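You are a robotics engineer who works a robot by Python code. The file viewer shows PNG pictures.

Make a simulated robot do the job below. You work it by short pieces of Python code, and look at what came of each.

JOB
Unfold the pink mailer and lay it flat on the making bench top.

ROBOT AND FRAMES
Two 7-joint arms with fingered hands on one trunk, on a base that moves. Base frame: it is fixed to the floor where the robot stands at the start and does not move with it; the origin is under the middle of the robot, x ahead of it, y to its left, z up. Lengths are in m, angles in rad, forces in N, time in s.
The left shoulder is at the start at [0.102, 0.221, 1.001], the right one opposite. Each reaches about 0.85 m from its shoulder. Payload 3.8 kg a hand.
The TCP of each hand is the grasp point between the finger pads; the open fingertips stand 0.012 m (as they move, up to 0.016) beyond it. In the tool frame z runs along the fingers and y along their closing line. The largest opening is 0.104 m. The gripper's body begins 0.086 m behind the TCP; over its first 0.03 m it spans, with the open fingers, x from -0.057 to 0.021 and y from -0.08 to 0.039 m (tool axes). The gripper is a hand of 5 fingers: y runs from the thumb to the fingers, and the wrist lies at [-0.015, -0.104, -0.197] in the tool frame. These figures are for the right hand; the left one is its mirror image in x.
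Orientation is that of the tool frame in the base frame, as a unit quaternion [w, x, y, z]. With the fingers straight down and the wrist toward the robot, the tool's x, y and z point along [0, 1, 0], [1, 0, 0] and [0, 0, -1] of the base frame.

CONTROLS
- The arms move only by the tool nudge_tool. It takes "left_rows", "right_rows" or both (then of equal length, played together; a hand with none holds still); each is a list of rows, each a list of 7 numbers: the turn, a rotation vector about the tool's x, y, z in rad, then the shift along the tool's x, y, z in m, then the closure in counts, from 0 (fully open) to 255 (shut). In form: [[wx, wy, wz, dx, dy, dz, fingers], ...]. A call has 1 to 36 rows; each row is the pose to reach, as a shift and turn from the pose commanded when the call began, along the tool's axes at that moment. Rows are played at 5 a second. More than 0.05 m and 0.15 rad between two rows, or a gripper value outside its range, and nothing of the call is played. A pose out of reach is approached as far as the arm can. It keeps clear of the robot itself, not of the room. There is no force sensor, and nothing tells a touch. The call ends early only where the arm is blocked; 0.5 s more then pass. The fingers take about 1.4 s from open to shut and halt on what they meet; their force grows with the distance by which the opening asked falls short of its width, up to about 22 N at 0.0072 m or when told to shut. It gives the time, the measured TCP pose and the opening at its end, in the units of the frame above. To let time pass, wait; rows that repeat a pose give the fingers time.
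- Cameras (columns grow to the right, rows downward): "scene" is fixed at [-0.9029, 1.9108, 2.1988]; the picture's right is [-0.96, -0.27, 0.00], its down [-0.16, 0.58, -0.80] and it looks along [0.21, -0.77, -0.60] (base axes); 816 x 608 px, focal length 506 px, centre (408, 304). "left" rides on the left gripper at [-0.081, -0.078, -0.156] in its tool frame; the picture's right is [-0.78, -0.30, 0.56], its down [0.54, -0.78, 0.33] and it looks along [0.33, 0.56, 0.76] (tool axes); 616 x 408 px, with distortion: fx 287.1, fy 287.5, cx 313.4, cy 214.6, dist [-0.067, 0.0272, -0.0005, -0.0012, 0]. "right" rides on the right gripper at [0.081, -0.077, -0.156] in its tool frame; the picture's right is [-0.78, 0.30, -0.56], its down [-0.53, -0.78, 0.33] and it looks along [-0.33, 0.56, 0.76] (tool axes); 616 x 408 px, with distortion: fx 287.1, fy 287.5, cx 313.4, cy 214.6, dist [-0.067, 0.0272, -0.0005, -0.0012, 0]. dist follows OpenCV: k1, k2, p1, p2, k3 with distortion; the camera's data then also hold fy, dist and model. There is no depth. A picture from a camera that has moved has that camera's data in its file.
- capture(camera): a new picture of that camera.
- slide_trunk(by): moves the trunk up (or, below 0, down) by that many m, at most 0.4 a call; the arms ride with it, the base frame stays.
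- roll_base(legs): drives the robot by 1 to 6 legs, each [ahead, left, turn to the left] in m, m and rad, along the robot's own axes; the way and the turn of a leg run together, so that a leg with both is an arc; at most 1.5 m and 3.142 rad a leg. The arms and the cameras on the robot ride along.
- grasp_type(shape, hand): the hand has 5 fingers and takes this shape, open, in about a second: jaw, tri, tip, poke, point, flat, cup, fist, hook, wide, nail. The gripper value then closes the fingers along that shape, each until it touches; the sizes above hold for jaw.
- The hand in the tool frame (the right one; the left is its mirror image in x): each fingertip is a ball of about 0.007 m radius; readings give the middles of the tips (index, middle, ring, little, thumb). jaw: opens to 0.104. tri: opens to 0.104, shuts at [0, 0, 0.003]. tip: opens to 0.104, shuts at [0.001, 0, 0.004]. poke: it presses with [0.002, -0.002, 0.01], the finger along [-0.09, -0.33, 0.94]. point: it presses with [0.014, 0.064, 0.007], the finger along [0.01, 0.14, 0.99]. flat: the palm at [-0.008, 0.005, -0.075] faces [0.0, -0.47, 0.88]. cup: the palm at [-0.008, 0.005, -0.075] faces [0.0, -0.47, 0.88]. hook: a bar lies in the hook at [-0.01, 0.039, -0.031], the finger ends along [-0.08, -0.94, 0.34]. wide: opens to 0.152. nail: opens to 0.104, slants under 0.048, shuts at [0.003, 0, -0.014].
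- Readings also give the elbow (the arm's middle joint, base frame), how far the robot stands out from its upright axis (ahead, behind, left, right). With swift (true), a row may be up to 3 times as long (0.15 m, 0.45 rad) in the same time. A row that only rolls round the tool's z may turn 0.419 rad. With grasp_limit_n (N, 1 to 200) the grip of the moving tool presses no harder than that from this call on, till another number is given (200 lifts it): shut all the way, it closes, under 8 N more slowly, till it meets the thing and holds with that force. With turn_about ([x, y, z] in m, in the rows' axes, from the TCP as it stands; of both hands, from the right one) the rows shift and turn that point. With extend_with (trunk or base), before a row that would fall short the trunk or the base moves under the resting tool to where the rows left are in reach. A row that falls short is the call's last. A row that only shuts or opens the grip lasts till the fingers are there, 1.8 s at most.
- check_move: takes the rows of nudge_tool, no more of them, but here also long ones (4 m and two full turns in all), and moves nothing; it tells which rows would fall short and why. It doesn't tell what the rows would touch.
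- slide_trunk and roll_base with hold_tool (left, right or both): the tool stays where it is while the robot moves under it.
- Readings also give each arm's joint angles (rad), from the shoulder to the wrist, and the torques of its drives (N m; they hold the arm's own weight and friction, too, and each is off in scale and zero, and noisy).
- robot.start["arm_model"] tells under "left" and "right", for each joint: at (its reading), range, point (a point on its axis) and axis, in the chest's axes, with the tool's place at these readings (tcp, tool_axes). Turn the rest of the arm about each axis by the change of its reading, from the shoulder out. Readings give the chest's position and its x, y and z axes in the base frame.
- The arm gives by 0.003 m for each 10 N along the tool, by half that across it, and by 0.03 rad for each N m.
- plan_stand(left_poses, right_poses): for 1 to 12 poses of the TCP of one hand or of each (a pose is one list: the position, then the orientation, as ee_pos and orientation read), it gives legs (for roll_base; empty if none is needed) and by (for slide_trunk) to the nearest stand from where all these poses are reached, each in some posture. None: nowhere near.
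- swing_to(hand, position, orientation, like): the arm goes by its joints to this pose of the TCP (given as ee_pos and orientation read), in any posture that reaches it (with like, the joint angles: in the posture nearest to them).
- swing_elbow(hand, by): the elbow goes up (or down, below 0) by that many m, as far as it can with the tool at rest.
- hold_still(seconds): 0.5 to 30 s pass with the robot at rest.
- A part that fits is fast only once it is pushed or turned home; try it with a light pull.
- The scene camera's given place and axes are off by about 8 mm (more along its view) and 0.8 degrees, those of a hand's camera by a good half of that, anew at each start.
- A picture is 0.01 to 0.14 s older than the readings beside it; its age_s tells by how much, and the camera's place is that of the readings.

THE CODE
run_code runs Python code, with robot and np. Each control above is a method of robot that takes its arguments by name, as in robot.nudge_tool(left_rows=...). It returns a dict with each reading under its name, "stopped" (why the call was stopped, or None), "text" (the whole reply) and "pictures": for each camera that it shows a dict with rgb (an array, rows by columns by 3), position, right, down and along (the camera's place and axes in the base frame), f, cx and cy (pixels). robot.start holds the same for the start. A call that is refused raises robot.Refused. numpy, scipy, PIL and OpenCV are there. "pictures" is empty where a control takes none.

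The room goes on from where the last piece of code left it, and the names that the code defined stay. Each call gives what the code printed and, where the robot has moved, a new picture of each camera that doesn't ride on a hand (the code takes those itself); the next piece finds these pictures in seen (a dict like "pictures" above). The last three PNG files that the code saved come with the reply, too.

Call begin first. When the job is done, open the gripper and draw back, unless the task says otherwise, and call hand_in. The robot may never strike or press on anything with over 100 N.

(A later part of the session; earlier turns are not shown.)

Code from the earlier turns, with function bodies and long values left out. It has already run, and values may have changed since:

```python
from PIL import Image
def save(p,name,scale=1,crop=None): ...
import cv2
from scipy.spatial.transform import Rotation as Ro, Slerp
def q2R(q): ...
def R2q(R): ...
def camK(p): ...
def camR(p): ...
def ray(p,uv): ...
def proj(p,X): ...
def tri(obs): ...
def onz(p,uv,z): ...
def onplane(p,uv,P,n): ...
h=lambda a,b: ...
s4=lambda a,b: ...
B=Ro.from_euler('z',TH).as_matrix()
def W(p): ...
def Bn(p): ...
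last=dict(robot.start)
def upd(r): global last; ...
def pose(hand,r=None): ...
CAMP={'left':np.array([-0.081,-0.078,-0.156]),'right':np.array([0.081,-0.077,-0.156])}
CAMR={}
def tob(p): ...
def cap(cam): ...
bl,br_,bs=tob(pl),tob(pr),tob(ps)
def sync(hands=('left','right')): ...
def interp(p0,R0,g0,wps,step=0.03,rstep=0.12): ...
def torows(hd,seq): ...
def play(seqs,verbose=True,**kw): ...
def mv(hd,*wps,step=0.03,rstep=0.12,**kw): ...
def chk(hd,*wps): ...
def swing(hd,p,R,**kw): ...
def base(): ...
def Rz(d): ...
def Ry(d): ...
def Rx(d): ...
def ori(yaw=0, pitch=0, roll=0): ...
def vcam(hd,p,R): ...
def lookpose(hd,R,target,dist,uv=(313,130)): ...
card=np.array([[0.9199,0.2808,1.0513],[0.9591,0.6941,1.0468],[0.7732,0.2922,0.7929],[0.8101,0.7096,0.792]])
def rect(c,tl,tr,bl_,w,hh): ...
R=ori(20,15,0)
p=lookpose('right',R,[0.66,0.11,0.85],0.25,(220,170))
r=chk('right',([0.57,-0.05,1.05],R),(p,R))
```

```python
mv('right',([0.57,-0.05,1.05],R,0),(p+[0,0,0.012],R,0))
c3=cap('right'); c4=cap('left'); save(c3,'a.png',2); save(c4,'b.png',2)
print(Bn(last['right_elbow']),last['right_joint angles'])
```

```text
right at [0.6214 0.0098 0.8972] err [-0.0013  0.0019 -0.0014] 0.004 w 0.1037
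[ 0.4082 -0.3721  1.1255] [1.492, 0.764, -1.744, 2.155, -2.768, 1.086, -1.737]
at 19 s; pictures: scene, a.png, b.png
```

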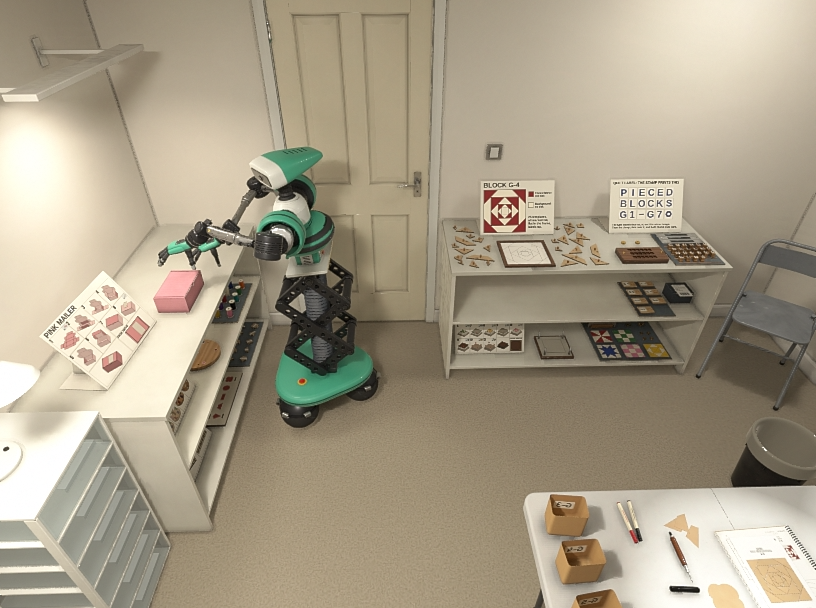

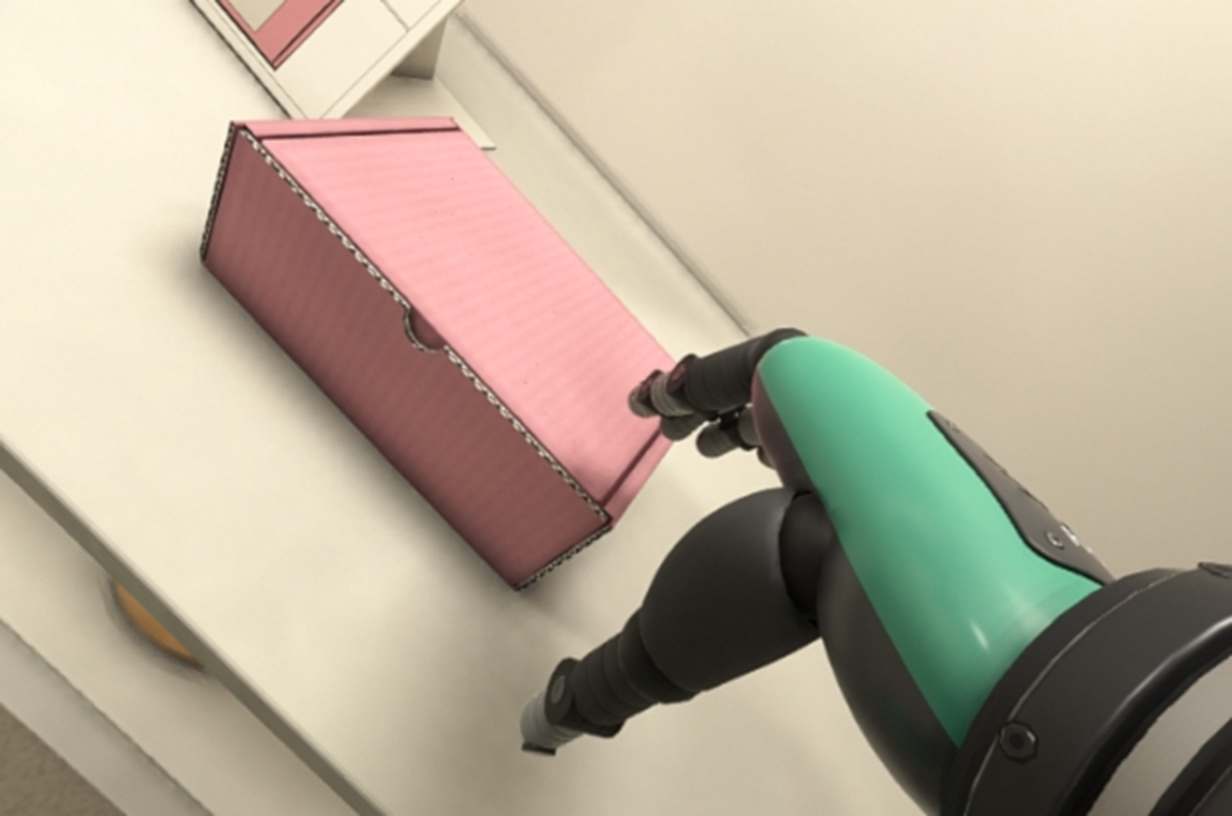

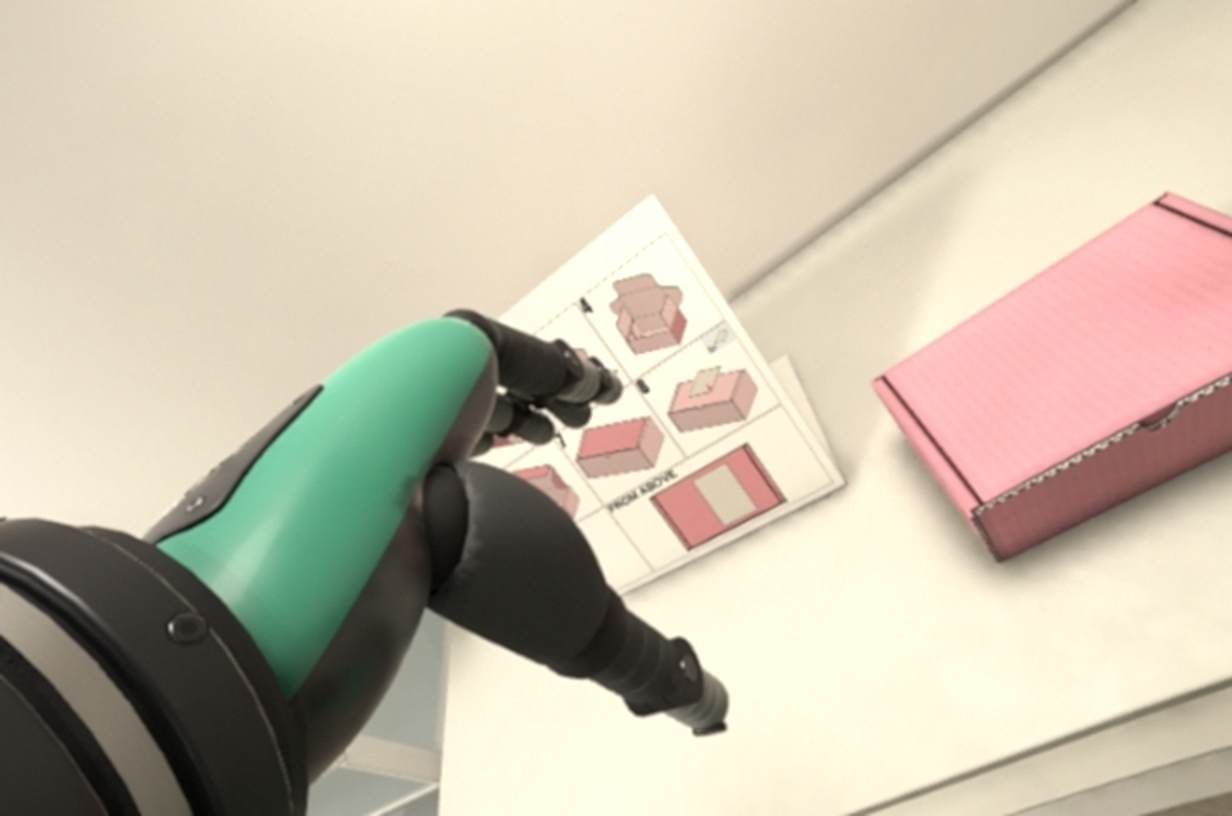

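```python
def zoom(c,box,name,s=None,grid=10):
    x0,y0,x1,y1=box; s=s or max(1,int(1200/max(x1-x0,(y1-y0)*1.3)))
    im=cv2.resize(c['rgb'][y0:y1,x0:x1],None,fx=s,fy=s,interpolation=cv2.INTER_CUBIC).copy()
    for x in range(-(-x0//grid)*grid,x1,grid):
        X=int((x-x0+0.5)*s); cv2.line(im,(X,0),(X,8),(0,0,255),1)
        if x%(2*grid)==0: cv2.putText(im,str(x),(X-14,22),0,0.45,(0,0,255),1)
    for y in range(-(-y0//grid)*grid,y1,grid):
        Y=int((y-y0+0.5)*s); cv2.line(im,(0,Y),(8,Y),(0,0,255),1)
        if y%(2*grid)==0: cv2.putText(im,str(y),(10,Y+5),0,0.45,(0,0,255),1)
    Image.fromarray(im).save(name); print(name,'origin',(x0,y0),'scale',s)
zoom(c3,(90,45,350,305),'a.png',4)
zoom(c3,(180,135,250,195),'b.png',14)
obs={'FLT':[(c3,h(232,121)),(c4,h(972,513)),(bl,h(677,334))],
'BLT':[(c3,h(453,117)),(c4,h(871,382)),(bl,h(599,268))],
'FLB':[(c3,h(202,261)),(c4,h(1000,562)),(bl,h(717,366))],
'FRT':[(c3,h(613,526)),(bl,h(857,119)),(br_,h(364,212))],
'FRB':[(c3,h(518,591)),(bl,h(877,182)),(br_,h(342,276))],
'BRT':[(c4,h(1168,192)),(bl,h(746,86)),(br_,h(407,87))]}
for k,o in obs.items(): print(k,tri(o))
```

```text
a.png origin (90, 45) scale 4
b.png origin (180, 135) scale 14
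FLT (array([0.661 , 0.2289, 0.8625]), [0.0058, 0.0058, 0.0003])
BLT (array([0.7997, 0.2294, 0.8626]), [0.0046, 0.0034, 0.0021])
FLB (array([0.6606, 0.2264, 0.786 ]), [0.0066, 0.004, 0.003])
FRT (array([0.6558, 0.0054, 0.8671]), [0.0051, 0.0039, 0.0013])
FRB (array([0.6527, 0.0069, 0.794 ]), [0.0045, 0.0049, 0.001])
BRT (array([0.7974, 0.0052, 0.8676]), [0.0033, 0.0014, 0.0043])
at 19 s; pictures: a.png, b.png
```

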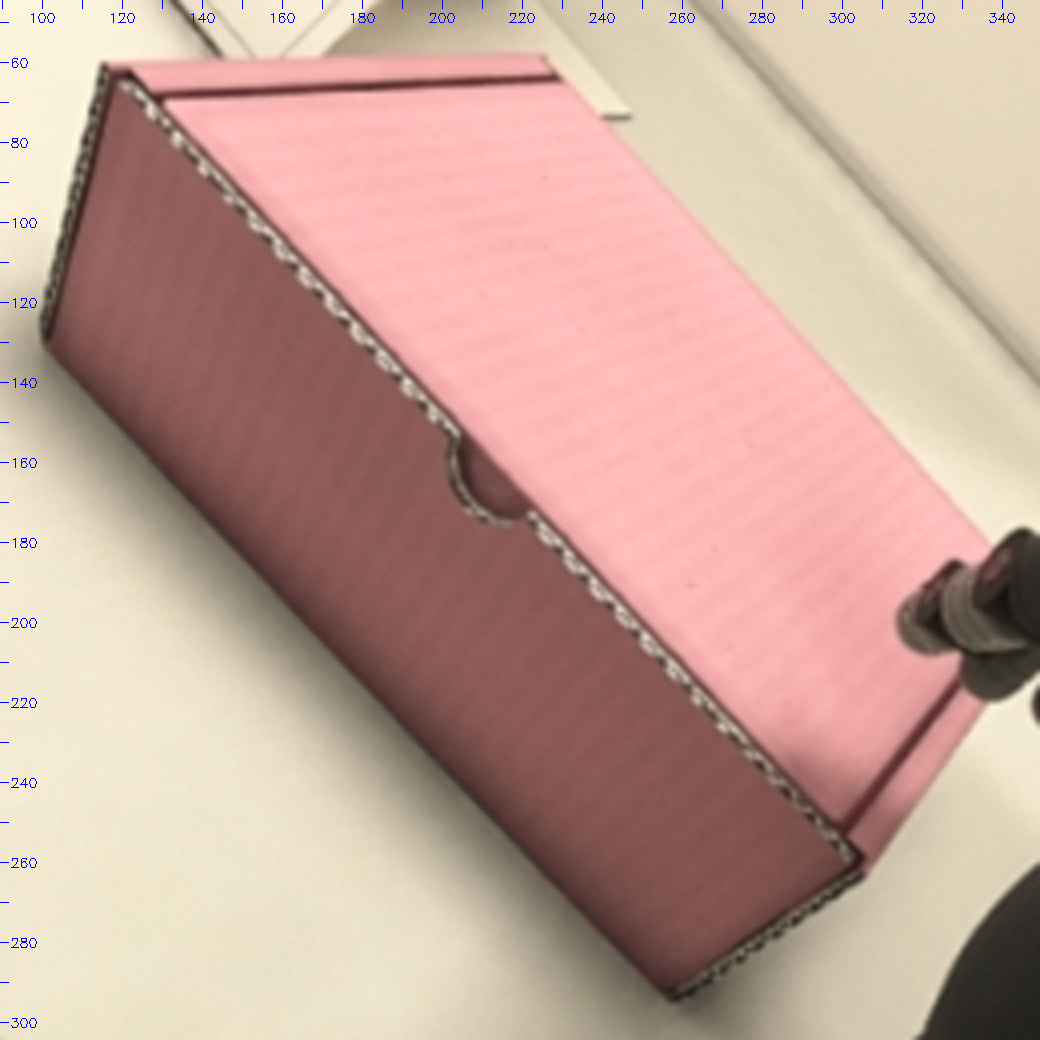

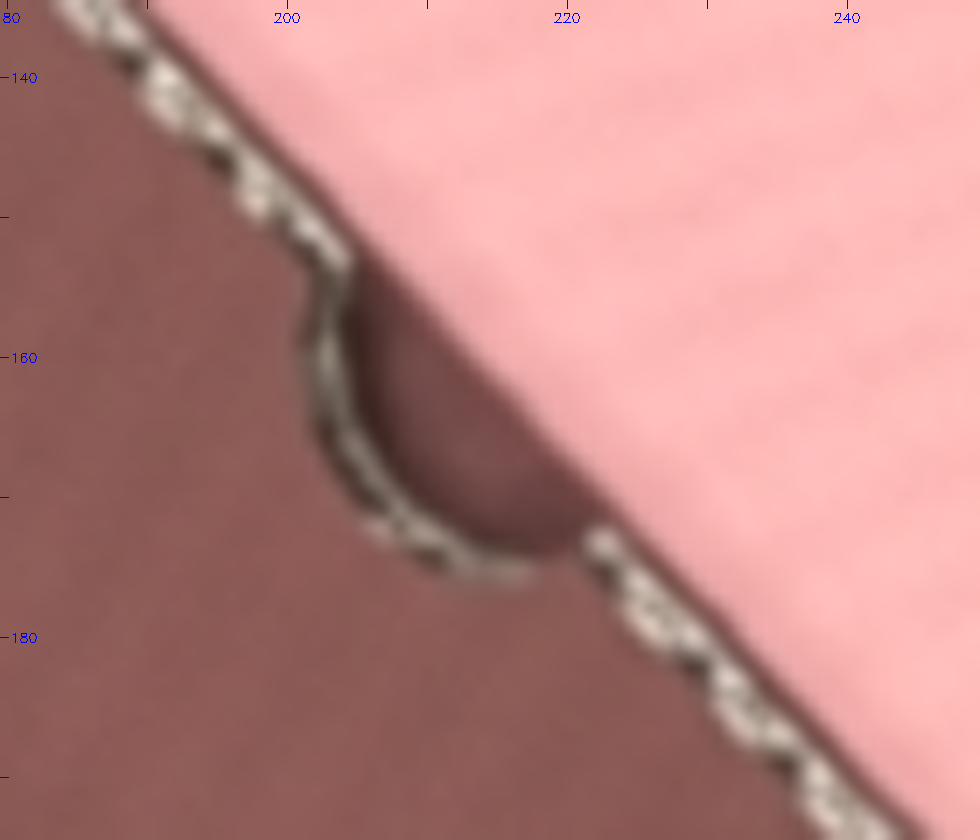

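```python
def cap(cam):
    r=robot.capture(camera=cam); c=tob(r['pictures'][cam]); c['cam']=cam
    if cam!='scene':
        c['tool']=pose(cam,r); c['tips']=np.array(r[cam+'_fingertips'])
        if cam in CAL:
            p,R=c['tool']; Rc=R@CAL[cam][1]; c.update(position=p+R@CAL[cam][0],right=Rc[:,0],down=Rc[:,1],along=Rc[:,2])
    return c
CAL={}
bc=np.array([0.725,0.117,0.85])
views=[cap('right')]
mv('left',([0.55,0.45,1.12],ori(0,15,0),0))
for yaw,pitch,roll,d,uv in [(20,0,0,0.36,(220,170)),(55,0,0,0.36,(250,150)),(40,-10,20,0.36,(180,200)),(0,5,10,0.38,(170,130))]:
    R=ori(yaw,pitch,roll); p=lookpose('right',R,bc,d,uv); print(p)
    r=chk('right',(p,R))
    if 'every row' in r['text'] and p[2]>0.93:
        mv('right',(p,R,0)); views.append(cap('right'))
def sheet(cs,name,cols=2):
    ims=[c['rgb'] if isinstance(c,dict) else c for c in cs]
    while len(ims)%cols: ims.append(np.zeros_like(ims[0]))
    Image.fromarray(np.vstack([np.hstack(ims[i:i+cols]) for i in range(0,len(ims),cols)])).save(name)
sheet(views,'a.png')
```

```text
Traceback (most recent call last):
  File "code15", line 11, in <module>
    views=[cap('right')]
           ~~~^^^^^^^^^
  File "code15", line 5, in cap
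    c['tool']=pose(cam,r); c['tips']=np.array(r[cam+'_fingertips'])
              ~~~~^^^^^^^
  File "code4", line 14, in pose
    return Bn(r[hand+'_ee_pos']), B.T@q2R(r[hand+'_orientation'])
              ~^^^^^^^^^^^^^^^^
KeyError: 'right_ee_pos'
at 19 s; pictures: none, as the robot has not moved
```

```python
r=robot.capture(camera='right'); print(r.keys(), r['text'])
NOM={k:(CAMP[k].copy(),CAMR[k].copy()) for k in CAMP}
def cap(cam):
    r=robot.capture(camera=cam); c=tob(r['pictures'][cam]); c['cam']=cam
    if cam!='scene':
        R=camR(c)@NOM[cam][1].T; p=c['position']-R@NOM[cam][0]
        U,_,Vt=np.linalg.svd(R); R=U@Vt
        c['tool']=(p,R); c['tips']=np.array(last[cam+'_fingertips']); c['tool2']=pose(cam)
        recal(c)
    return c
def recal(c):
    cam=c['cam']
    if cam in CAL:
        p,R=c['tool']; Rc=R@CAL[cam][1]; c.update(position=p+R@CAL[cam][0],right=Rc[:,0],down=Rc[:,1],along=Rc[:,2])
    return c
views=[cap('right')]
mv('left',([0.55,0.45,1.12],ori(0,15,0),0))
for yaw,pitch,roll,d,uv in [(20,0,0,0.36,(220,170)),(55,0,0,0.36,(250,150)),(40,-10,20,0.36,(180,200)),(0,5,10,0.38,(170,130))]:
    R=ori(yaw,pitch,roll); p=lookpose('right',R,bc,d,uv); print(p)
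    r=chk('right',(p,R))
    if 'every row' in r['text'] and p[2]>0.93:
        mv('right',(p,R,0)); views.append(cap('right'))
def sheet(cs,name,cols=2):
    ims=[c['rgb'] if isinstance(c,dict) else c for c in cs]
    while len(ims)%cols: ims.append(np.zeros_like(ims[0]))
    Image.fromarray(np.vstack([np.hstack(ims[i:i+cols]) for i in range(0,len(ims),cols)])).save(name)
sheet(views,'a.png')
for c in views: print(c['tool'][0]-c['tool2'][0],Ro.from_matrix(c['tool'][1].T@c['tool2'][1]).as_rotvec())
```

```text
dict_keys(['stopped', 'text', 'taken', 'pictures']) taken
left at [0.5503 0.4495 1.121 ] err [ 0.0003 -0.0005  0.001 ] 0.004 w 0.1036
[ 0.6427 -0.0019  0.9957]
every row is in reach
right fingertips at the last pose, as now bent (base frame): [[0.654, 0.234, 0.993], [0.665, 0.221, 0.992], [0.675, 0.208, 0.996], [0.683, 0.195, 1.015], [0.565, 0.158, 0.994]]
right at [ 0.6404 -0.0014  0.9974] err [-0.0023  0.0005  0.0017] 0.003 w 0.1037
[ 0.6949 -0.0451  0.9719]
right hand would fall short: row 1 (row 1: joint 7 at its end (1 is at the shoulder); short by 0.012 m and 0.105 rad; another posture of the arm reaches the last pose; with extend_with the robot looks for a place from which the rows are in reach)
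right fingertips at the last pose, as now bent (base frame): [[0.686, 0.226, 0.969], [0.702, 0.222, 0.968], [0.719, 0.217, 0.972], [0.732, 0.21, 0.991], [0.657, 0.112, 0.97]]
[ 0.7877 -0.0312  0.9866]
right hand would fall short: row 1 (row 1: joint 7 at its end (1 is at the shoulder); short by 0.033 m and 0.122 rad; another posture of the arm reaches the last pose; with extend_with the robot looks for a place from which the rows are in reach)
right fingertips at the last pose, as now bent (base frame): [[0.784, 0.262, 0.976], [0.797, 0.253, 0.969], [0.811, 0.243, 0.967], [0.829, 0.233, 0.98], [0.727, 0.161, 0.995]]
[ 0.5842 -0.0619  0.9621]
every row is in reach
right fingertips at the last pose, as now bent (base frame): [[0.627, 0.143, 0.966], [0.633, 0.128, 0.962], [0.639, 0.111, 0.963], [0.641, 0.093, 0.979], [0.518, 0.102, 0.955]]
right at [ 0.5814 -0.0597  0.9616] err [-0.0029  0.0022 -0.0005] 0.008 w 0.1037
[-0.0003 -0.0017 -0.0019] [-0.0021  0.0007 -0.0004]
[-0.0005  0.0011 -0.0012] [ 0.0009  0.0011 -0.0008]
[ 0.0017  0.0008 -0.001 ] [-0.0004  0.0012  0.0014]
at 23 s; pictures: scene, a.png
```

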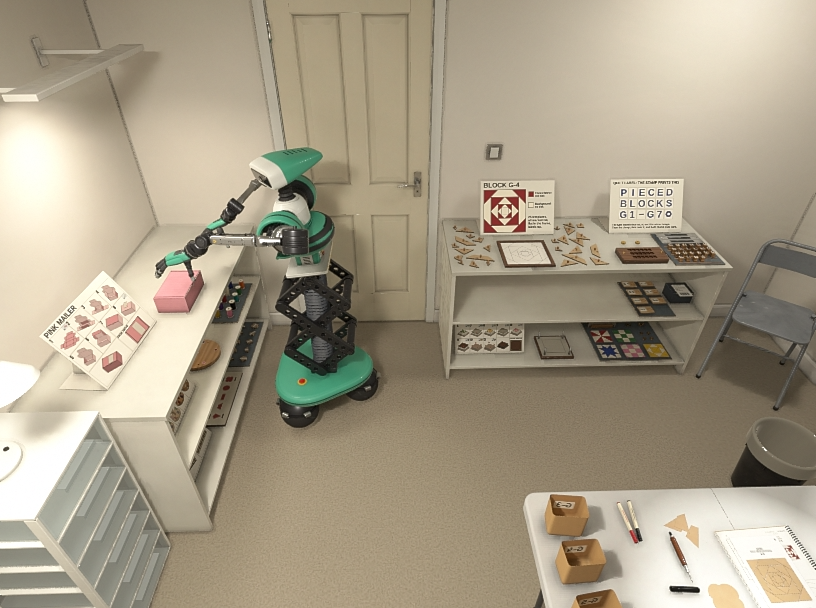

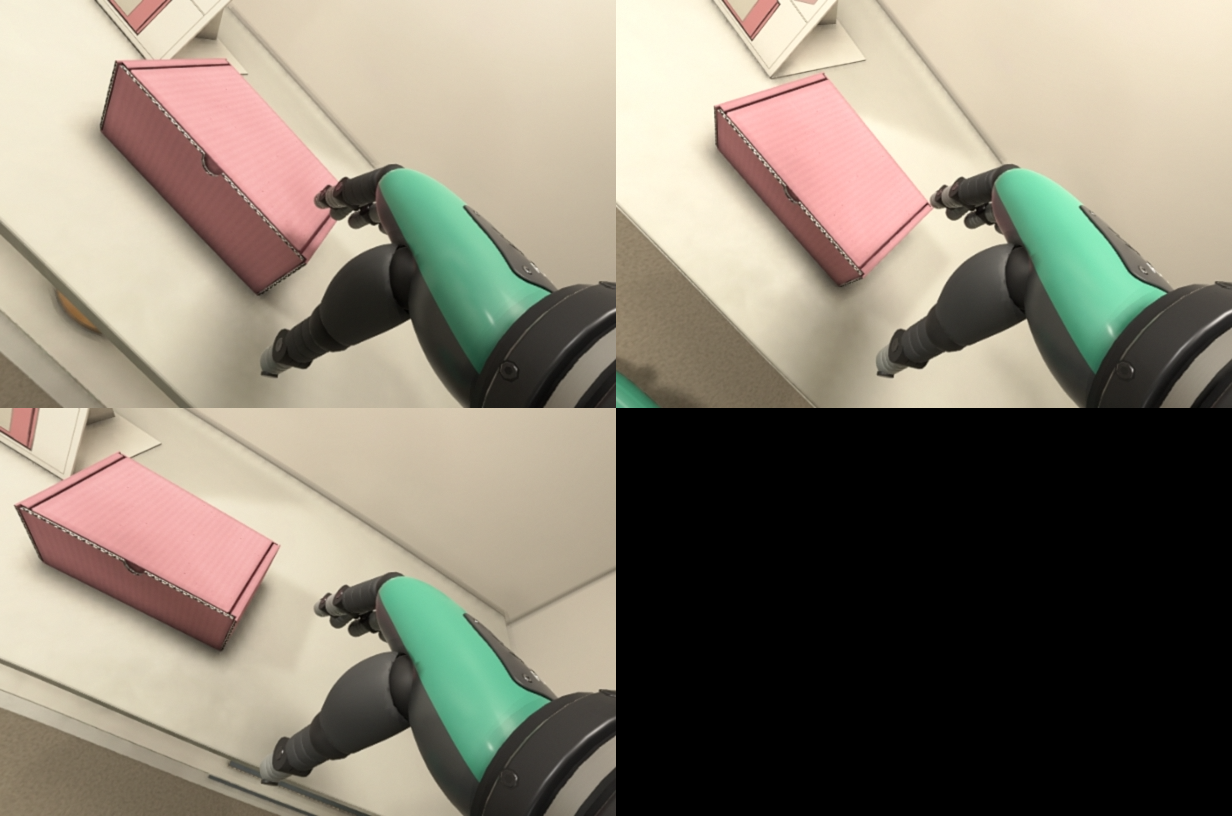

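```python
from scipy.optimize import least_squares
AM=robot.start['arm_model']
def chest(r=None):
    r=r or last
    return Bn(r['chest position']), B.T@np.array(r['chest axes']).T
def fk(hd,q,ch=None):
    m=AM[hd]; R=np.eye(3); t=np.zeros(3); pts=[]
    for i in range(7):
        a=np.array(m['axis'][i]); a=a/np.linalg.norm(a); P=np.array(m['point'][i])
        pts.append(R@P+t)
        Ri=Ro.from_rotvec(a*(q[i]-m['at'][i])).as_matrix()
        t=R@(P-Ri@P)+t; R=R@Ri
    cp,cR=ch or chest()
    return cp+cR@(R@np.array(m['tcp'])+t), cR@R@np.array(m['tool_axes']).T, [cp+cR@x for x in pts]
for hd in ('left','right'):
    p,R,pts=fk(hd,last[hd+'_joint angles']); print(p,pose(hd)[0],np.abs(R-pose(hd)[1]).max(),pts[3],Bn(last[hd+'_elbow']),pts[1])
LO=np.array(AM['left']['range'])[:,0];HI=np.array(AM['left']['range'])[:,1]
def ik(hd,p,R,q0,ch=None,w=0.003):
    mid=(LO+HI)/2; rg=(HI-LO)/2
    def f(q):
        pp,RR,_=fk(hd,q,ch); return np.r_[pp-p,0.3*Ro.from_matrix(R.T@RR).as_rotvec(),w*((q-mid)/rg)**3]
    s=least_squares(f,np.clip(q0,LO+.02,HI-.02),bounds=(LO+.01,HI-.01),max_nfev=60)
    return s.x,np.linalg.norm(s.fun[:6])
def iks(hd,p,R,n=14,ch=None):
    rng=np.random.default_rng(0); out=[]
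    for i in range(n):
        q,e=ik(hd,np.array(p),R,LO+(HI-LO)*rng.uniform(.2,.8,7),ch)
        if e<0.002 and all(np.abs(q-o).max()>0.4 for o in out): out.append(q)
    for q in out: print('  ',q.round(2),'margin',np.minimum(q-LO,HI-q).min().round(2),'elbow',fk(hd,q,ch)[2][3].round(2))
    return out
print(last['right_joint angles'],last['left_joint angles'])
for hd,p,R in [('right',[0.72,-0.04,0.87],ori(0,0,0)),('right',[0.74,-0.04,0.91],ori(0,-35,0)),('right',[0.72,-0.14,0.87],ori(70,10,0)),('left',[0.72,0.07,0.88],ori(0,0,-25)),('left',[0.72,0.07,0.88],ori(-70,10,0))]:
    print(hd,p); iks(hd,p,R)
```

```text
[0.5507 0.448  1.1201] [0.5505 0.4488 1.1209] 0.0019593016407937758 [0.0709 0.4943 1.2901] [0.0717 0.4957 1.2929] [0.1832 0.2508 1.1708]
[ 0.5819 -0.0604  0.9617] [ 0.5814 -0.0597  0.9616] 0.0012173979945050428 [ 0.3632 -0.4243  1.1634] [ 0.3627 -0.4248  1.1632] [ 0.1848 -0.1914  1.1709]
[1.656, 1.021, -1.642, 2.375, -2.374, 1.246, -1.583] [1.0, 2.225, -0.74, 2.248, 1.798, -0.623, 0.298]
right [0.72, -0.04, 0.87]
   [ 1.3   0.58 -1.38  1.66  0.67 -1.27  1.14] margin 0.74 elbow [ 0.43 -0.33  1.08]
   [ 1.64  0.57 -1.81  1.66 -2.28  1.09 -1.79] margin 0.58 elbow [ 0.45 -0.32  1.15]
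   [ 0.89  0.4  -0.86  1.66  0.36 -1.44  0.82] margin 0.56 elbow [ 0.39 -0.28  0.99]
right [0.74, -0.04, 0.91]
   [ 1.6   0.16 -1.52  0.74  1.47 -1.5   0.58] margin 0.51 elbow [ 0.48 -0.21  1.15]
   [ 1.34  0.05 -0.79  0.74  0.75 -1.73  0.47] margin 0.28 elbow [ 0.47 -0.18  1.09]
   [ 1.65  0.16 -1.66  0.74 -1.54  1.45 -2.56] margin 0.44 elbow [ 0.48 -0.21  1.16]
right [0.72, -0.14, 0.87]
   [ 1.32  0.86 -1.38  1.33 -1.08  0.9   2.09] margin 0.91 elbow [ 0.39 -0.39  1.1 ]
   [ 0.83  0.6  -0.51  1.33  1.45 -1.29 -0.97] margin 0.72 elbow [ 0.37 -0.34  1.  ]
left [0.72, 0.07, 0.88]
   [ 1.03  0.64 -1.08  1.69  0.76 -0.98  1.12] margin 0.82 elbow [0.39 0.41 1.03]
   [ 1.42  0.72 -1.57  1.69 -2.26  0.78 -1.78] margin 0.6 elbow [0.41 0.42 1.11]
   [ 0.64  0.29 -0.51  1.69  0.49 -1.24  0.72] margin 0.7 elbow [0.35 0.32 0.94]
   [ 1.52  0.71 -1.69  1.69  0.9  -0.72  1.43] margin 0.82 elbow [0.42 0.42 1.13]
left [0.72, 0.07, 0.88]
   [ 1.46  0.63 -1.57  1.37 -1.19  0.72  2.38] margin 0.62 elbow [0.43 0.4  1.11]
   [ 2.05  0.34 -2.56  1.37 -2.84 -0.47 -1.63] margin 0.01 elbow [0.45 0.33 1.25]
   [ 0.89  0.37 -0.62  1.36  1.24 -1.23 -0.75] margin 0.77 elbow [0.4  0.34 0.99]
at 23 s; pictures: none, as the robot has not moved
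```

```python
mv('right',([0.60,-0.10,1.12],ori(10,10,0),0))
q,e=ik('right',np.array([0.64,-0.08,1.10]),ori(20,10,0),np.array([1.3,0.58,-1.38,1.66,0.67,-1.27,1.14])); print(q,e,fk('right',q)[2][3])
r=swing('right',[0.64,-0.08,1.10],ori(20,10,0),like=[float(x) for x in q])
for yaw,pitch,roll,d,uv in [(55,0,0,0.36,(250,150)),(40,-10,20,0.36,(180,200)),(80,10,0,0.36,(250,130)),(20,10,-15,0.42,(330,100))]:
    R=ori(yaw,pitch,roll); p=lookpose('right',R,bc,d,uv); print(p)
    r=chk('right',(p,R))
    if 'every row' in r['text'] and p[2]>0.93:
        mv('right',(p,R,0)); views.append(cap('right'))
sheet(views[3:],'a.png'); print(last['right_joint angles'],Bn(last['right_elbow']))
```

```text
right at [ 0.5976 -0.0994  1.1204] err [-0.0024  0.0006  0.0004] 0.005 w 0.1037
[ 1.7296  1.0011 -1.3099  2.1358  1.1609 -1.2393  0.8448] 1.685539944163518e-05 [ 0.3642 -0.421   1.1931]
right [ 0.6398 -0.0795  1.1005] [1.639, 0.988, -1.215, 2.136, 1.138, -1.281, 0.822] elbow [ 0.3686 -0.4152  1.1824]
[ 0.6949 -0.0451  0.9719]
every row is in reach
right fingertips at the last pose, as now bent (base frame): [[0.688, 0.224, 0.969], [0.705, 0.22, 0.968], [0.721, 0.216, 0.972], [0.735, 0.208, 0.991], [0.659, 0.111, 0.969]]
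right at [ 0.6948 -0.045   0.9724] err [-0.      0.0001  0.0005] 0.009 w 0.1038
[ 0.7877 -0.0312  0.9866]
every row is in reach
right fingertips at the last pose, as now bent (base frame): [[0.786, 0.26, 0.976], [0.799, 0.251, 0.969], [0.814, 0.243, 0.967], [0.831, 0.231, 0.98], [0.729, 0.159, 0.995]]
right at [ 0.7883 -0.029   0.9869] err [0.0006 0.0021 0.0003] 0.004 w 0.1038
[ 0.7737 -0.0757  0.9292]
every row is in reach
right fingertips at the last pose, as now bent (base frame): [[0.748, 0.218, 0.937], [0.764, 0.221, 0.936], [0.781, 0.224, 0.94], [0.797, 0.22, 0.958], [0.769, 0.105, 0.917]]
[0.4653 0.0243 0.8802]
every row is in reach
right fingertips at the last pose, as now bent (base frame): [[0.48, 0.204, 0.885], [0.491, 0.191, 0.889], [0.5, 0.178, 0.897], [0.5, 0.166, 0.918], [0.392, 0.129, 0.867]]
[1.592, 0.258, -1.264, 0.668, 1.726, -1.302, -0.202] [ 0.4738 -0.235   1.1583]
at 33 s; pictures: scene, a.png
```

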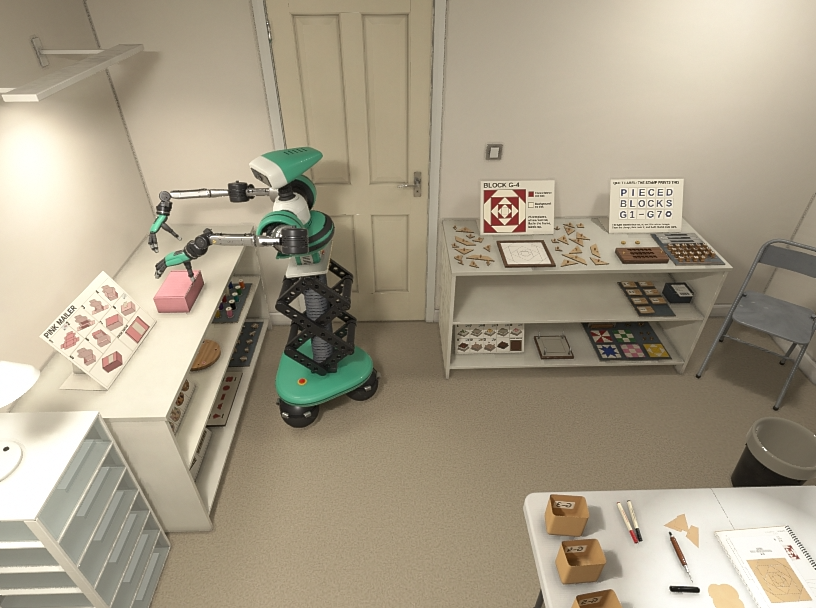

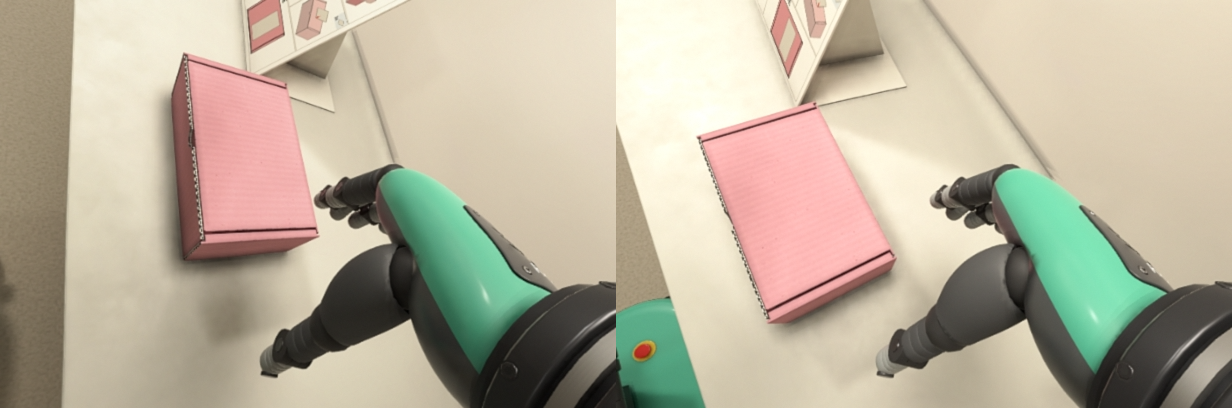

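```python
for p,R in [([0.76,-0.08,0.97],ori(80,10,0)),([0.55,0.0,1.0],ori(10,10,-15))]:
    mv('right',(p,R,0)); views.append(cap('right'))
mv('right',([0.62,-0.18,1.05],ori(20,10,0),0))
lv=[]
for p,R in [([0.62,0.26,1.02],ori(-20,0,0)),([0.66,0.28,0.98],ori(-55,0,0)),([0.74,0.20,1.05],ori(-40,-15,-10)),([0.58,0.29,0.95],ori(0,5,-10)),([0.55,0.2,1.0],ori(-10,10,15)),([0.62,0.22,0.92],ori(-20,15,0))]:
    r=chk('left',(p,R))
    if 'every row' in r['text']:
        mv('left',(p,R,0)); lv.append(cap('left'))
sheet(views[5:]+lv,'a.png'); print(last['left_joint angles'],Bn(last['left_elbow']))
```

```text
right at [ 0.7596 -0.0806  0.9695] err [-0.0004 -0.0006 -0.0005] 0.009 w 0.1038
right at [ 0.5528 -0.0008  0.9986] err [ 0.0028 -0.0008 -0.0014] 0.012 w 0.1038
right at [ 0.6216 -0.1821  1.0501] err [ 0.0016 -0.0021  0.0001] 0.009 w 0.1038
every row is in reach
left fingertips at the last pose, as now bent (base frame): [[0.57, 0.426, 1.017], [0.571, 0.443, 1.016], [0.573, 0.46, 1.02], [0.571, 0.475, 1.039], [0.453, 0.437, 1.018]]
left at [0.6197 0.2592 1.0206] err [-0.0003 -0.0008  0.0006] 0.004 w 0.1036
every row is in reach
left fingertips at the last pose, as now bent (base frame): [[0.586, 0.426, 0.977], [0.597, 0.439, 0.976], [0.609, 0.452, 0.98], [0.615, 0.466, 0.999], [0.497, 0.502, 0.978]]
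left at [0.6598 0.2802 0.981 ] err [-0.0002  0.0002  0.001 ] 0.003 w 0.1036
every row is in reach
left fingertips at the last pose, as now bent (base frame): [[0.693, 0.387, 1.033], [0.7, 0.402, 1.029], [0.707, 0.418, 1.03], [0.715, 0.434, 1.046], [0.591, 0.436, 1.063]]
left at [0.7387 0.1999 1.0524] err [-0.0013 -0.0001  0.0024] 0.003 w 0.1036
every row is in reach
left fingertips at the last pose, as now bent (base frame): [[0.522, 0.463, 0.953], [0.518, 0.479, 0.949], [0.514, 0.496, 0.95], [0.504, 0.512, 0.966], [0.409, 0.433, 0.943]]
left at [0.5804 0.2883 0.949 ] err [ 0.0004 -0.0017 -0.001 ] 0.002 w 0.1036
left hand would fall short: row 1 (row 1: joint 4 at its end (1 is at the shoulder); short by 0.049 m and 0.209 rad; the last pose is in reach with the trunk moved by 0.05 m; with extend_with the robot looks for a place from which the rows are in reach)
left fingertips at the last pose, as now bent (base frame): [[0.521, 0.359, 1.006], [0.52, 0.376, 1.009], [0.517, 0.391, 1.017], [0.509, 0.4, 1.039], [0.406, 0.349, 0.988]]
every row is in reach
left fingertips at the last pose, as now bent (base frame): [[0.58, 0.388, 0.932], [0.582, 0.405, 0.931], [0.583, 0.422, 0.935], [0.576, 0.438, 0.953], [0.467, 0.399, 0.903]]
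left at [0.6192 0.2192 0.9187] err [-0.0008 -0.0008 -0.0013] 0.008 w 0.1037
[-0.871, 1.915, 0.653, 2.29, 0.51, -0.611, 1.292] [0.2927 0.521  1.2143]
at 48 s; pictures: scene, a.png
```

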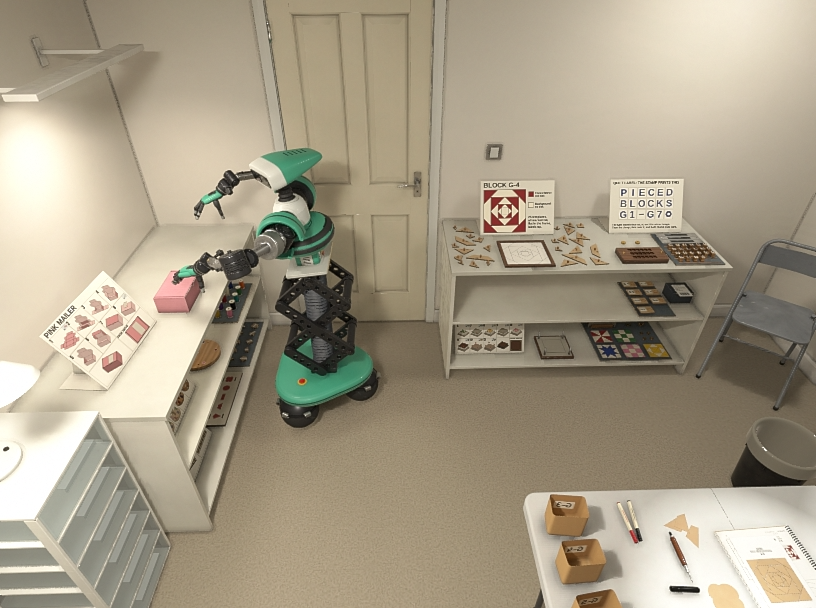

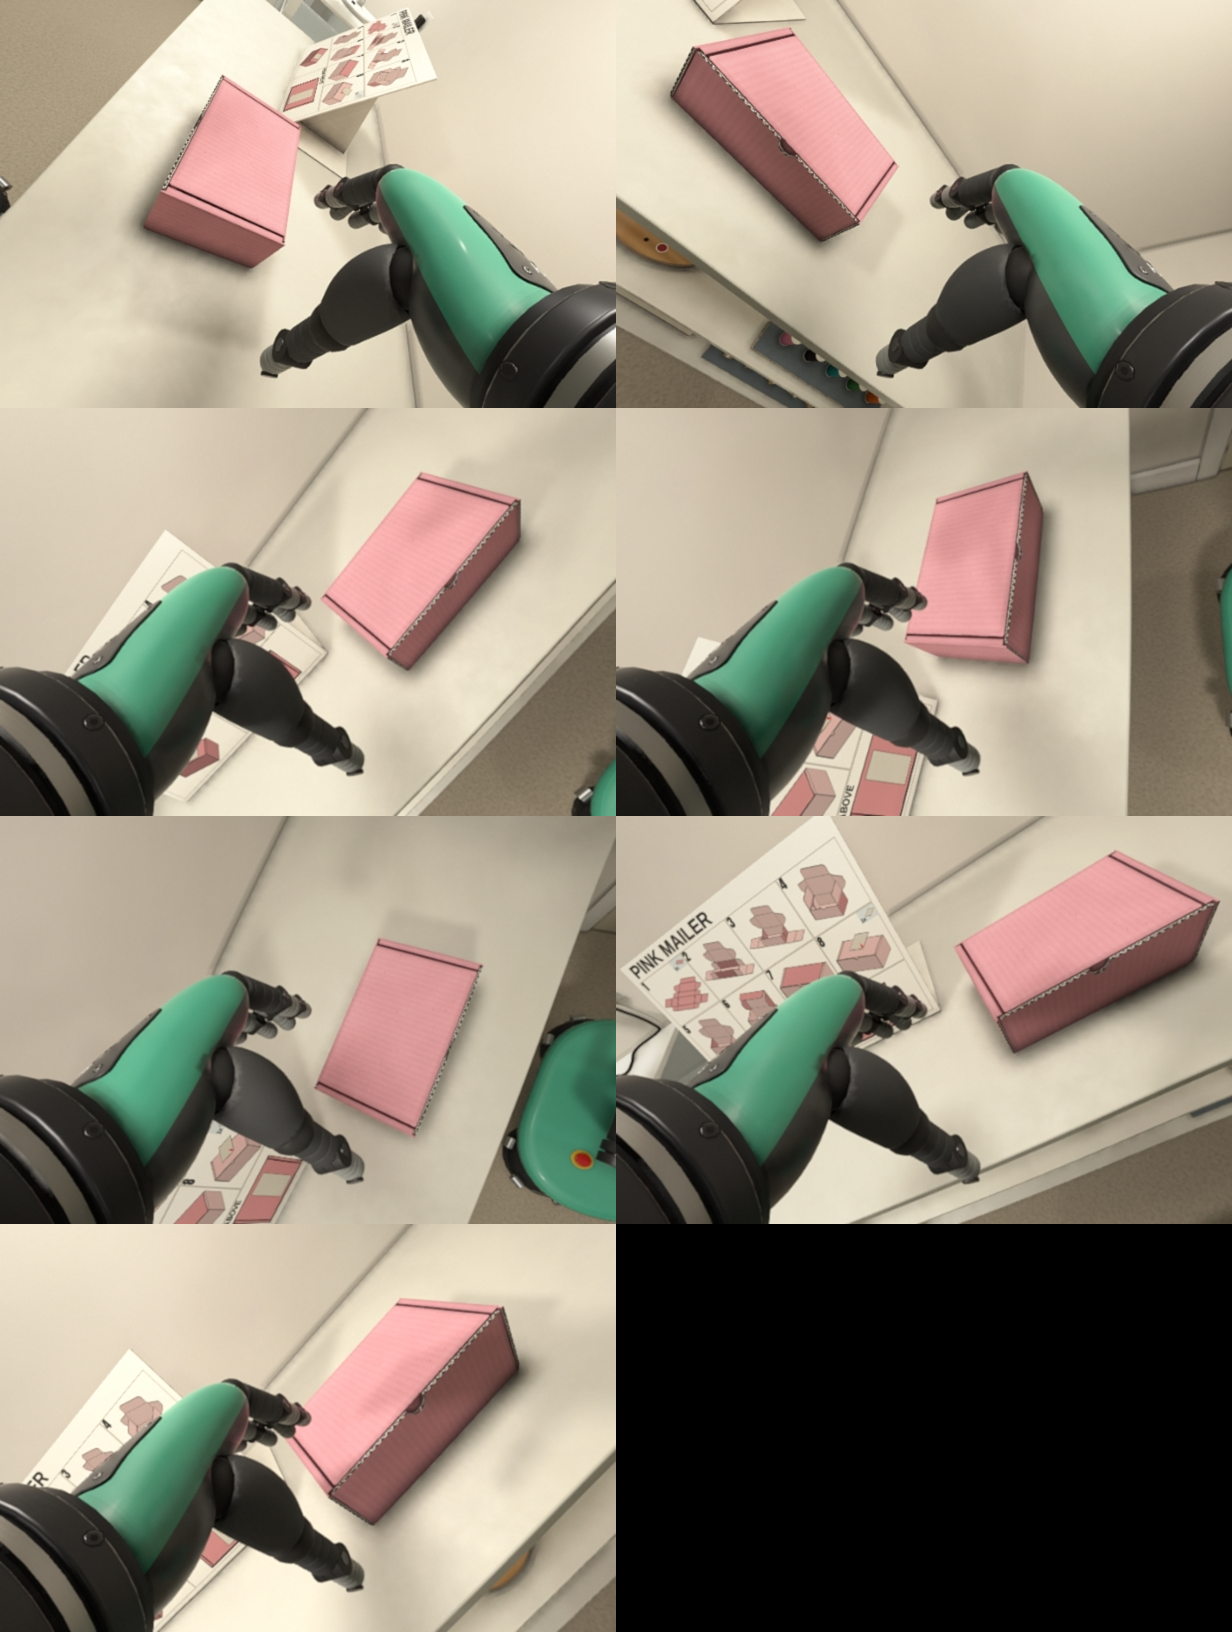

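```python
from scipy.ndimage import map_coordinates, gaussian_filter
from scipy.spatial import ConvexHull
allv=views+lv
def corners(b):
    cu,cv_,yaw,D,L,zb,zt=b; out=[]
    for z in (zb,zt):
        for a,c in ((-1,-1),(1,-1),(1,1),(-1,1)):
            out.append(np.array([cu,cv_,z])+Rz(yaw)@np.array([a*D/2,c*L/2,0]))
    return np.array(out)
def mkcam(c,m,d=np.zeros(6)):
    p,R=c['tool']; cam=c['cam']
    p=p+d[:3]; R=Ro.from_rotvec(d[3:]).as_matrix()@R
    Rc=R@NOM[cam][1]@Ro.from_rotvec(m[3:]).as_matrix()
    o=dict(c); o.update(position=p+R@(NOM[cam][0]+m[:3]),right=Rc[:,0],down=Rc[:,1],along=Rc[:,2]); return o
def edges(c,b,rad):
    C=corners(b); uv=proj(c,C); hv=ConvexHull(uv).vertices; im=c['rgb'].astype(float)
    G=gaussian_filter(im[...,1],0.6); red=im[...,0]-im[...,1]; out=[]; ctr=uv.mean(0)
    for i,j in zip(hv,np.roll(hv,-1)):
        for t in np.linspace(.12,.88,10):
            X=C[i]+t*(C[j]-C[i]); a,a2=proj(c,[X,X+0.001*(C[j]-C[i])]); d=(a2-a)/np.linalg.norm(a2-a); n=np.array([d[1],-d[0]])
            if n@(a-ctr)<0:n=-n
            s=np.arange(-rad,rad+.01,.25); pts=a+s[:,None]*n
            if pts.min()<2 or pts[:,0].max()>613 or pts[:,1].max()>405: continue
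            g=map_coordinates(G,pts.T[::-1],order=1); dg=np.gradient(g); k=np.argmax(dg)
            if k in(0,len(s)-1) or dg[k]<1.5 or g[-1]<110: continue
            out.append((i,j,t,pts[k],n))
    return out
x=np.r_[np.zeros(12),[0.725,0.117,0,0.138,0.222,0.79,0.867],np.zeros(6*len(allv))]
def cams(x): return [mkcam(c,x[0:6] if c['cam']=='left' else x[6:12],x[19+6*k:25+6*k]) for k,c in enumerate(allv)]
for rad in (9,5,3):
    E=[edges(c,x[12:19],rad) for c in cams(x)]
    EE=[(np.array([e[0] for e in Ek]),np.array([e[1] for e in Ek]),np.array([e[2] for e in Ek]),np.array([e[3] for e in Ek]),np.array([e[4] for e in Ek])) for Ek in E]
    def f(x):
        C=corners(x[12:19]); res=[]
        for c,(i,j,t,pt,n) in zip(cams(x),EE):
            res.append(((proj(c,C[i]+t[:,None]*(C[j]-C[i]))-pt)*n).sum(1)/1.0)
        return np.r_[np.concatenate(res),x[:12]/np.tile([.004]*3+[.006]*3,2),x[19:]/np.tile([.001]*3+[.0012]*3,len(allv))]
    s=least_squares(f,x,loss='soft_l1',x_scale=np.r_[[.003]*14,1,[.003]*(len(x)-15)],max_nfev=15); x=s.x
    print(rad,np.sqrt(np.mean(s.fun**2)),x[:6],x[6:12],x[12:19])
ims=[]
for c in cams(x):
    im=c['rgb'].copy()
    for q in proj(c,corners(x[12:19])): cv2.circle(im,tuple(q.round().astype(int)),2,(0,0,255),-1)
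    p,R=c['tool']
    for q in proj(c,[p+R@t for t in c['tips']]): cv2.circle(im,tuple(q.round().astype(int)),2,(255,0,0),-1)
    ims.append(im)
sheet([ims[0],ims[5],ims[7],ims[-1]],'a.png')
print(x[19:].reshape(-1,6)*1000)
```

```text
9 2.094551848820216 [ 0.0034  0.0019  0.0042 -0.014   0.0118 -0.    ] [-0.0013  0.008   0.0035 -0.0078 -0.0085 -0.0041] [ 0.7269  0.1181 -0.1393  0.1419  0.2178  0.7846  0.8558]
5 1.3951391997083857 [ 0.0036  0.0013  0.0053 -0.0115  0.0129  0.0045] [-0.0003  0.0095  0.0026 -0.015  -0.0094 -0.0065] [ 0.7266  0.1177 -0.2789  0.143   0.2177  0.7847  0.8543]
3 0.9432935340277618 [ 0.0033 -0.0006  0.0041 -0.0079  0.0131  0.0042] [-0.0003  0.0068  0.0008 -0.0111 -0.0087 -0.0078] [0.7258 0.1178 0.0025 0.1439 0.2201 0.7852 0.8554]
[[ 0.4051  1.3154 -0.2075  0.5345  0.2512  0.0056]
 [-0.0212  1.0167 -0.2363  0.2315  0.0928 -0.2643]
 [-1.3956 -0.5567 -1.3959 -0.2166  0.408  -0.0985]
 [-0.9316 -0.2596  2.1339  0.0423 -0.0592  0.5906]
 [ 0.8815 -1.4625  0.061  -0.5268 -0.1445 -0.1601]
 [-0.3918  0.3227  0.9402  0.245   0.0269  0.7184]
 [ 1.3701 -0.7641 -0.5734 -0.2614  0.0317 -0.3084]
 [ 0.8691 -0.1868 -1.0617  0.0356  0.0148  0.6169]
 [-0.279  -2.1293  0.778  -0.2517 -0.2023 -0.4212]
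 [-0.8129  5.3576 11.8029  0.1113  0.2048 -0.3306]
 [ 0.017   0.1469 -0.6071  0.0715  0.1957  0.0874]
 [ 0.2721  0.3315 -0.2821 -0.1405  0.1813 -0.1364]]
at 48 s; pictures: a.png
```

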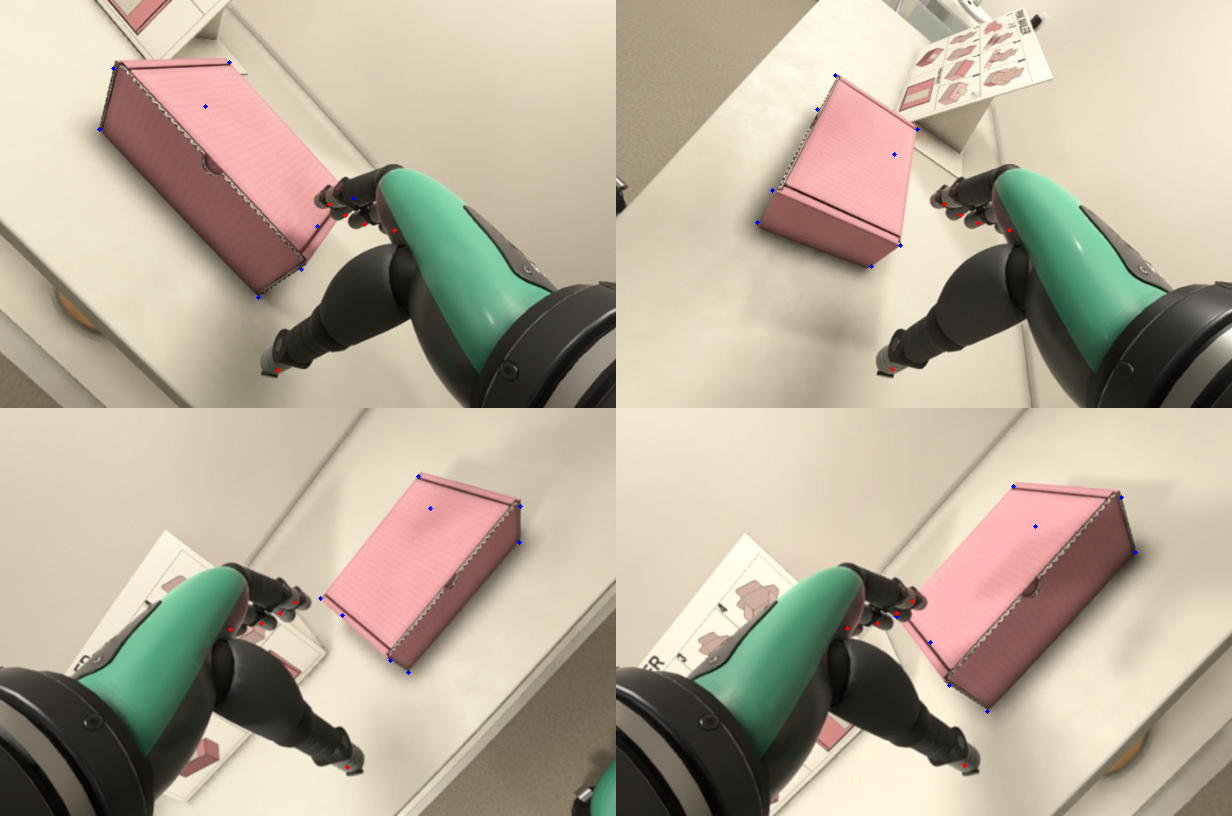

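```python
def edges(c,b,rad):
    C=corners(b); uv=proj(c,C); hv=ConvexHull(uv).vertices; im=c['rgb'].astype(float)
    G=gaussian_filter(im[...,1],0.6); Rr=gaussian_filter(im[...,0],0.6); out=[]; ctr=uv.mean(0)
    for i,j in zip(hv,np.roll(hv,-1)):
        if {i,j} in ({4,7},): continue
        vert={i,j} in ({0,4},{3,7})
        for t in np.linspace(.12,.88,10):
            X=C[i]+t*(C[j]-C[i]); a,a2=proj(c,[X,X+0.001*(C[j]-C[i])]); d=(a2-a)/np.linalg.norm(a2-a); n=np.array([d[1],-d[0]])
            if n@(a-ctr)<0:n=-n
            s=np.arange(-rad,rad+.01,.25); pts=a+s[:,None]*n
            if pts.min()<2 or pts[:,0].max()>613 or pts[:,1].max()>405: continue
            g=map_coordinates(G,pts.T[::-1],order=1); r_=map_coordinates(Rr,pts.T[::-1],order=1)
            if g[-1]<100 or g[-1]/r_[-1]<0.9: continue
            dg=np.gradient(g)
            if not vert:
                k0=np.where(g/r_<0.84)[0]
                if len(k0)==0: continue
                m=np.abs(np.arange(len(s))-k0[-1])<=5; dg=np.where(m,dg,0)
            k=np.argmax(dg)
            if k in(0,len(s)-1) or dg[k]<1.2: continue
            out.append((i,j,t,pts[k],n))
    return out
x=np.r_[np.zeros(12),[0.725,0.117,0,0.138,0.222,0.79,0.867],np.zeros(6*len(allv))]
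for rad in (14,8,5,4):
    E=[edges(c,x[12:19],rad) for c in cams(x)]
    EE=[(np.array([e[0] for e in Ek]),np.array([e[1] for e in Ek]),np.array([e[2] for e in Ek]),np.array([e[3] for e in Ek]),np.array([e[4] for e in Ek])) for Ek in E]
    def f(x):
        C=corners(x[12:19]); res=[]
        for c,(i,j,t,pt,n) in zip(cams(x),EE):
            r_=((proj(c,C[i]+t[:,None]*(C[j]-C[i]))-pt)*n).sum(1)
            res.append(np.sign(r_)*np.sqrt(2*(np.sqrt(1+r_**2)-1)))
        return np.r_[np.concatenate(res),x[:12]/np.tile([.004]*3+[.006]*3,2),x[19:]/np.tile([.001]*3+[.0012]*3,len(allv))]
    s=least_squares(f,x,x_scale=np.r_[[.003]*14,1,[.003]*(len(x)-15)],max_nfev=15); x=s.x
    print(rad,np.sqrt(np.mean(s.fun**2)),x[:6],x[6:12],x[12:19])
ims=[]
for c in cams(x):
    im=c['rgb'].copy()
    for q in proj(c,corners(x[12:19])): cv2.circle(im,tuple(q.round().astype(int)),2,(0,0,255),-1)
    p,R=c['tool']
    for q in proj(c,[p+R@t for t in c['tips']]): cv2.circle(im,tuple(q.round().astype(int)),2,(255,0,0),-1)
    ims.append(im)
sheet([ims[0],ims[5],ims[7],ims[-1]],'a.png')
print(x[19:].reshape(-1,6)*1000)
```

```text
14 0.6163641308570201 [ 0.0019 -0.0033 -0.0004 -0.0054  0.      0.0042] [-0.003   0.0009 -0.0028 -0.0003  0.0022 -0.0058] [0.729  0.1169 0.194  0.1401 0.2287 0.7807 0.862 ]
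8 0.4697516774019431 [ 0.002  -0.0033 -0.0002 -0.0037 -0.      0.0061] [-0.0034  0.0009 -0.0028 -0.0001  0.0019 -0.0044] [0.7291 0.1168 0.0484 0.1403 0.2284 0.7813 0.8622]
5 0.4739342788129043 [ 0.002  -0.0032 -0.0003 -0.0041  0.      0.0065] [-0.0034  0.0008 -0.0028  0.0004  0.0018 -0.0048] [0.7291 0.1169 0.0733 0.1403 0.2284 0.7813 0.8622]
4 0.42368275832687763 [ 0.0021 -0.0031 -0.0003 -0.0044  0.0003  0.0062] [-0.0033  0.0011 -0.0029 -0.0001  0.0017 -0.0052] [0.729  0.1169 0.0775 0.1402 0.2284 0.7813 0.8622]
[[ 0.4811  1.3793  0.5679  0.055  -0.0044  0.204 ]
 [ 0.1521  0.4257 -0.1929 -0.0089  0.0247 -0.2286]
 [-0.7494 -0.6793  0.0579 -0.1556  0.2139  0.0301]
 [-0.4939 -1.2699  0.4415 -0.2402  0.1107  0.1372]
 [ 0.4845 -0.6146 -0.4328 -0.2619 -0.1505 -0.2226]
 [-0.1348  0.307  -0.609   0.2881  0.0061  0.5952]
 [ 0.5394  0.1122  0.2543  0.1475 -0.1161 -0.2043]
 [ 0.1942  0.1616 -1.0283  0.3823  0.1549  0.2793]
 [-0.2853 -0.2491  0.1949 -0.097   0.0137 -0.0444]
 [ 0.2912  0.6072 -0.5297  0.3222 -0.1062  0.0199]
 [-0.0545 -0.541   0.6214 -0.2106 -0.1511 -0.3802]
 [-0.4244  0.3608  0.6549 -0.1218  0.0018 -0.1402]]
at 48 s; pictures: a.png
```

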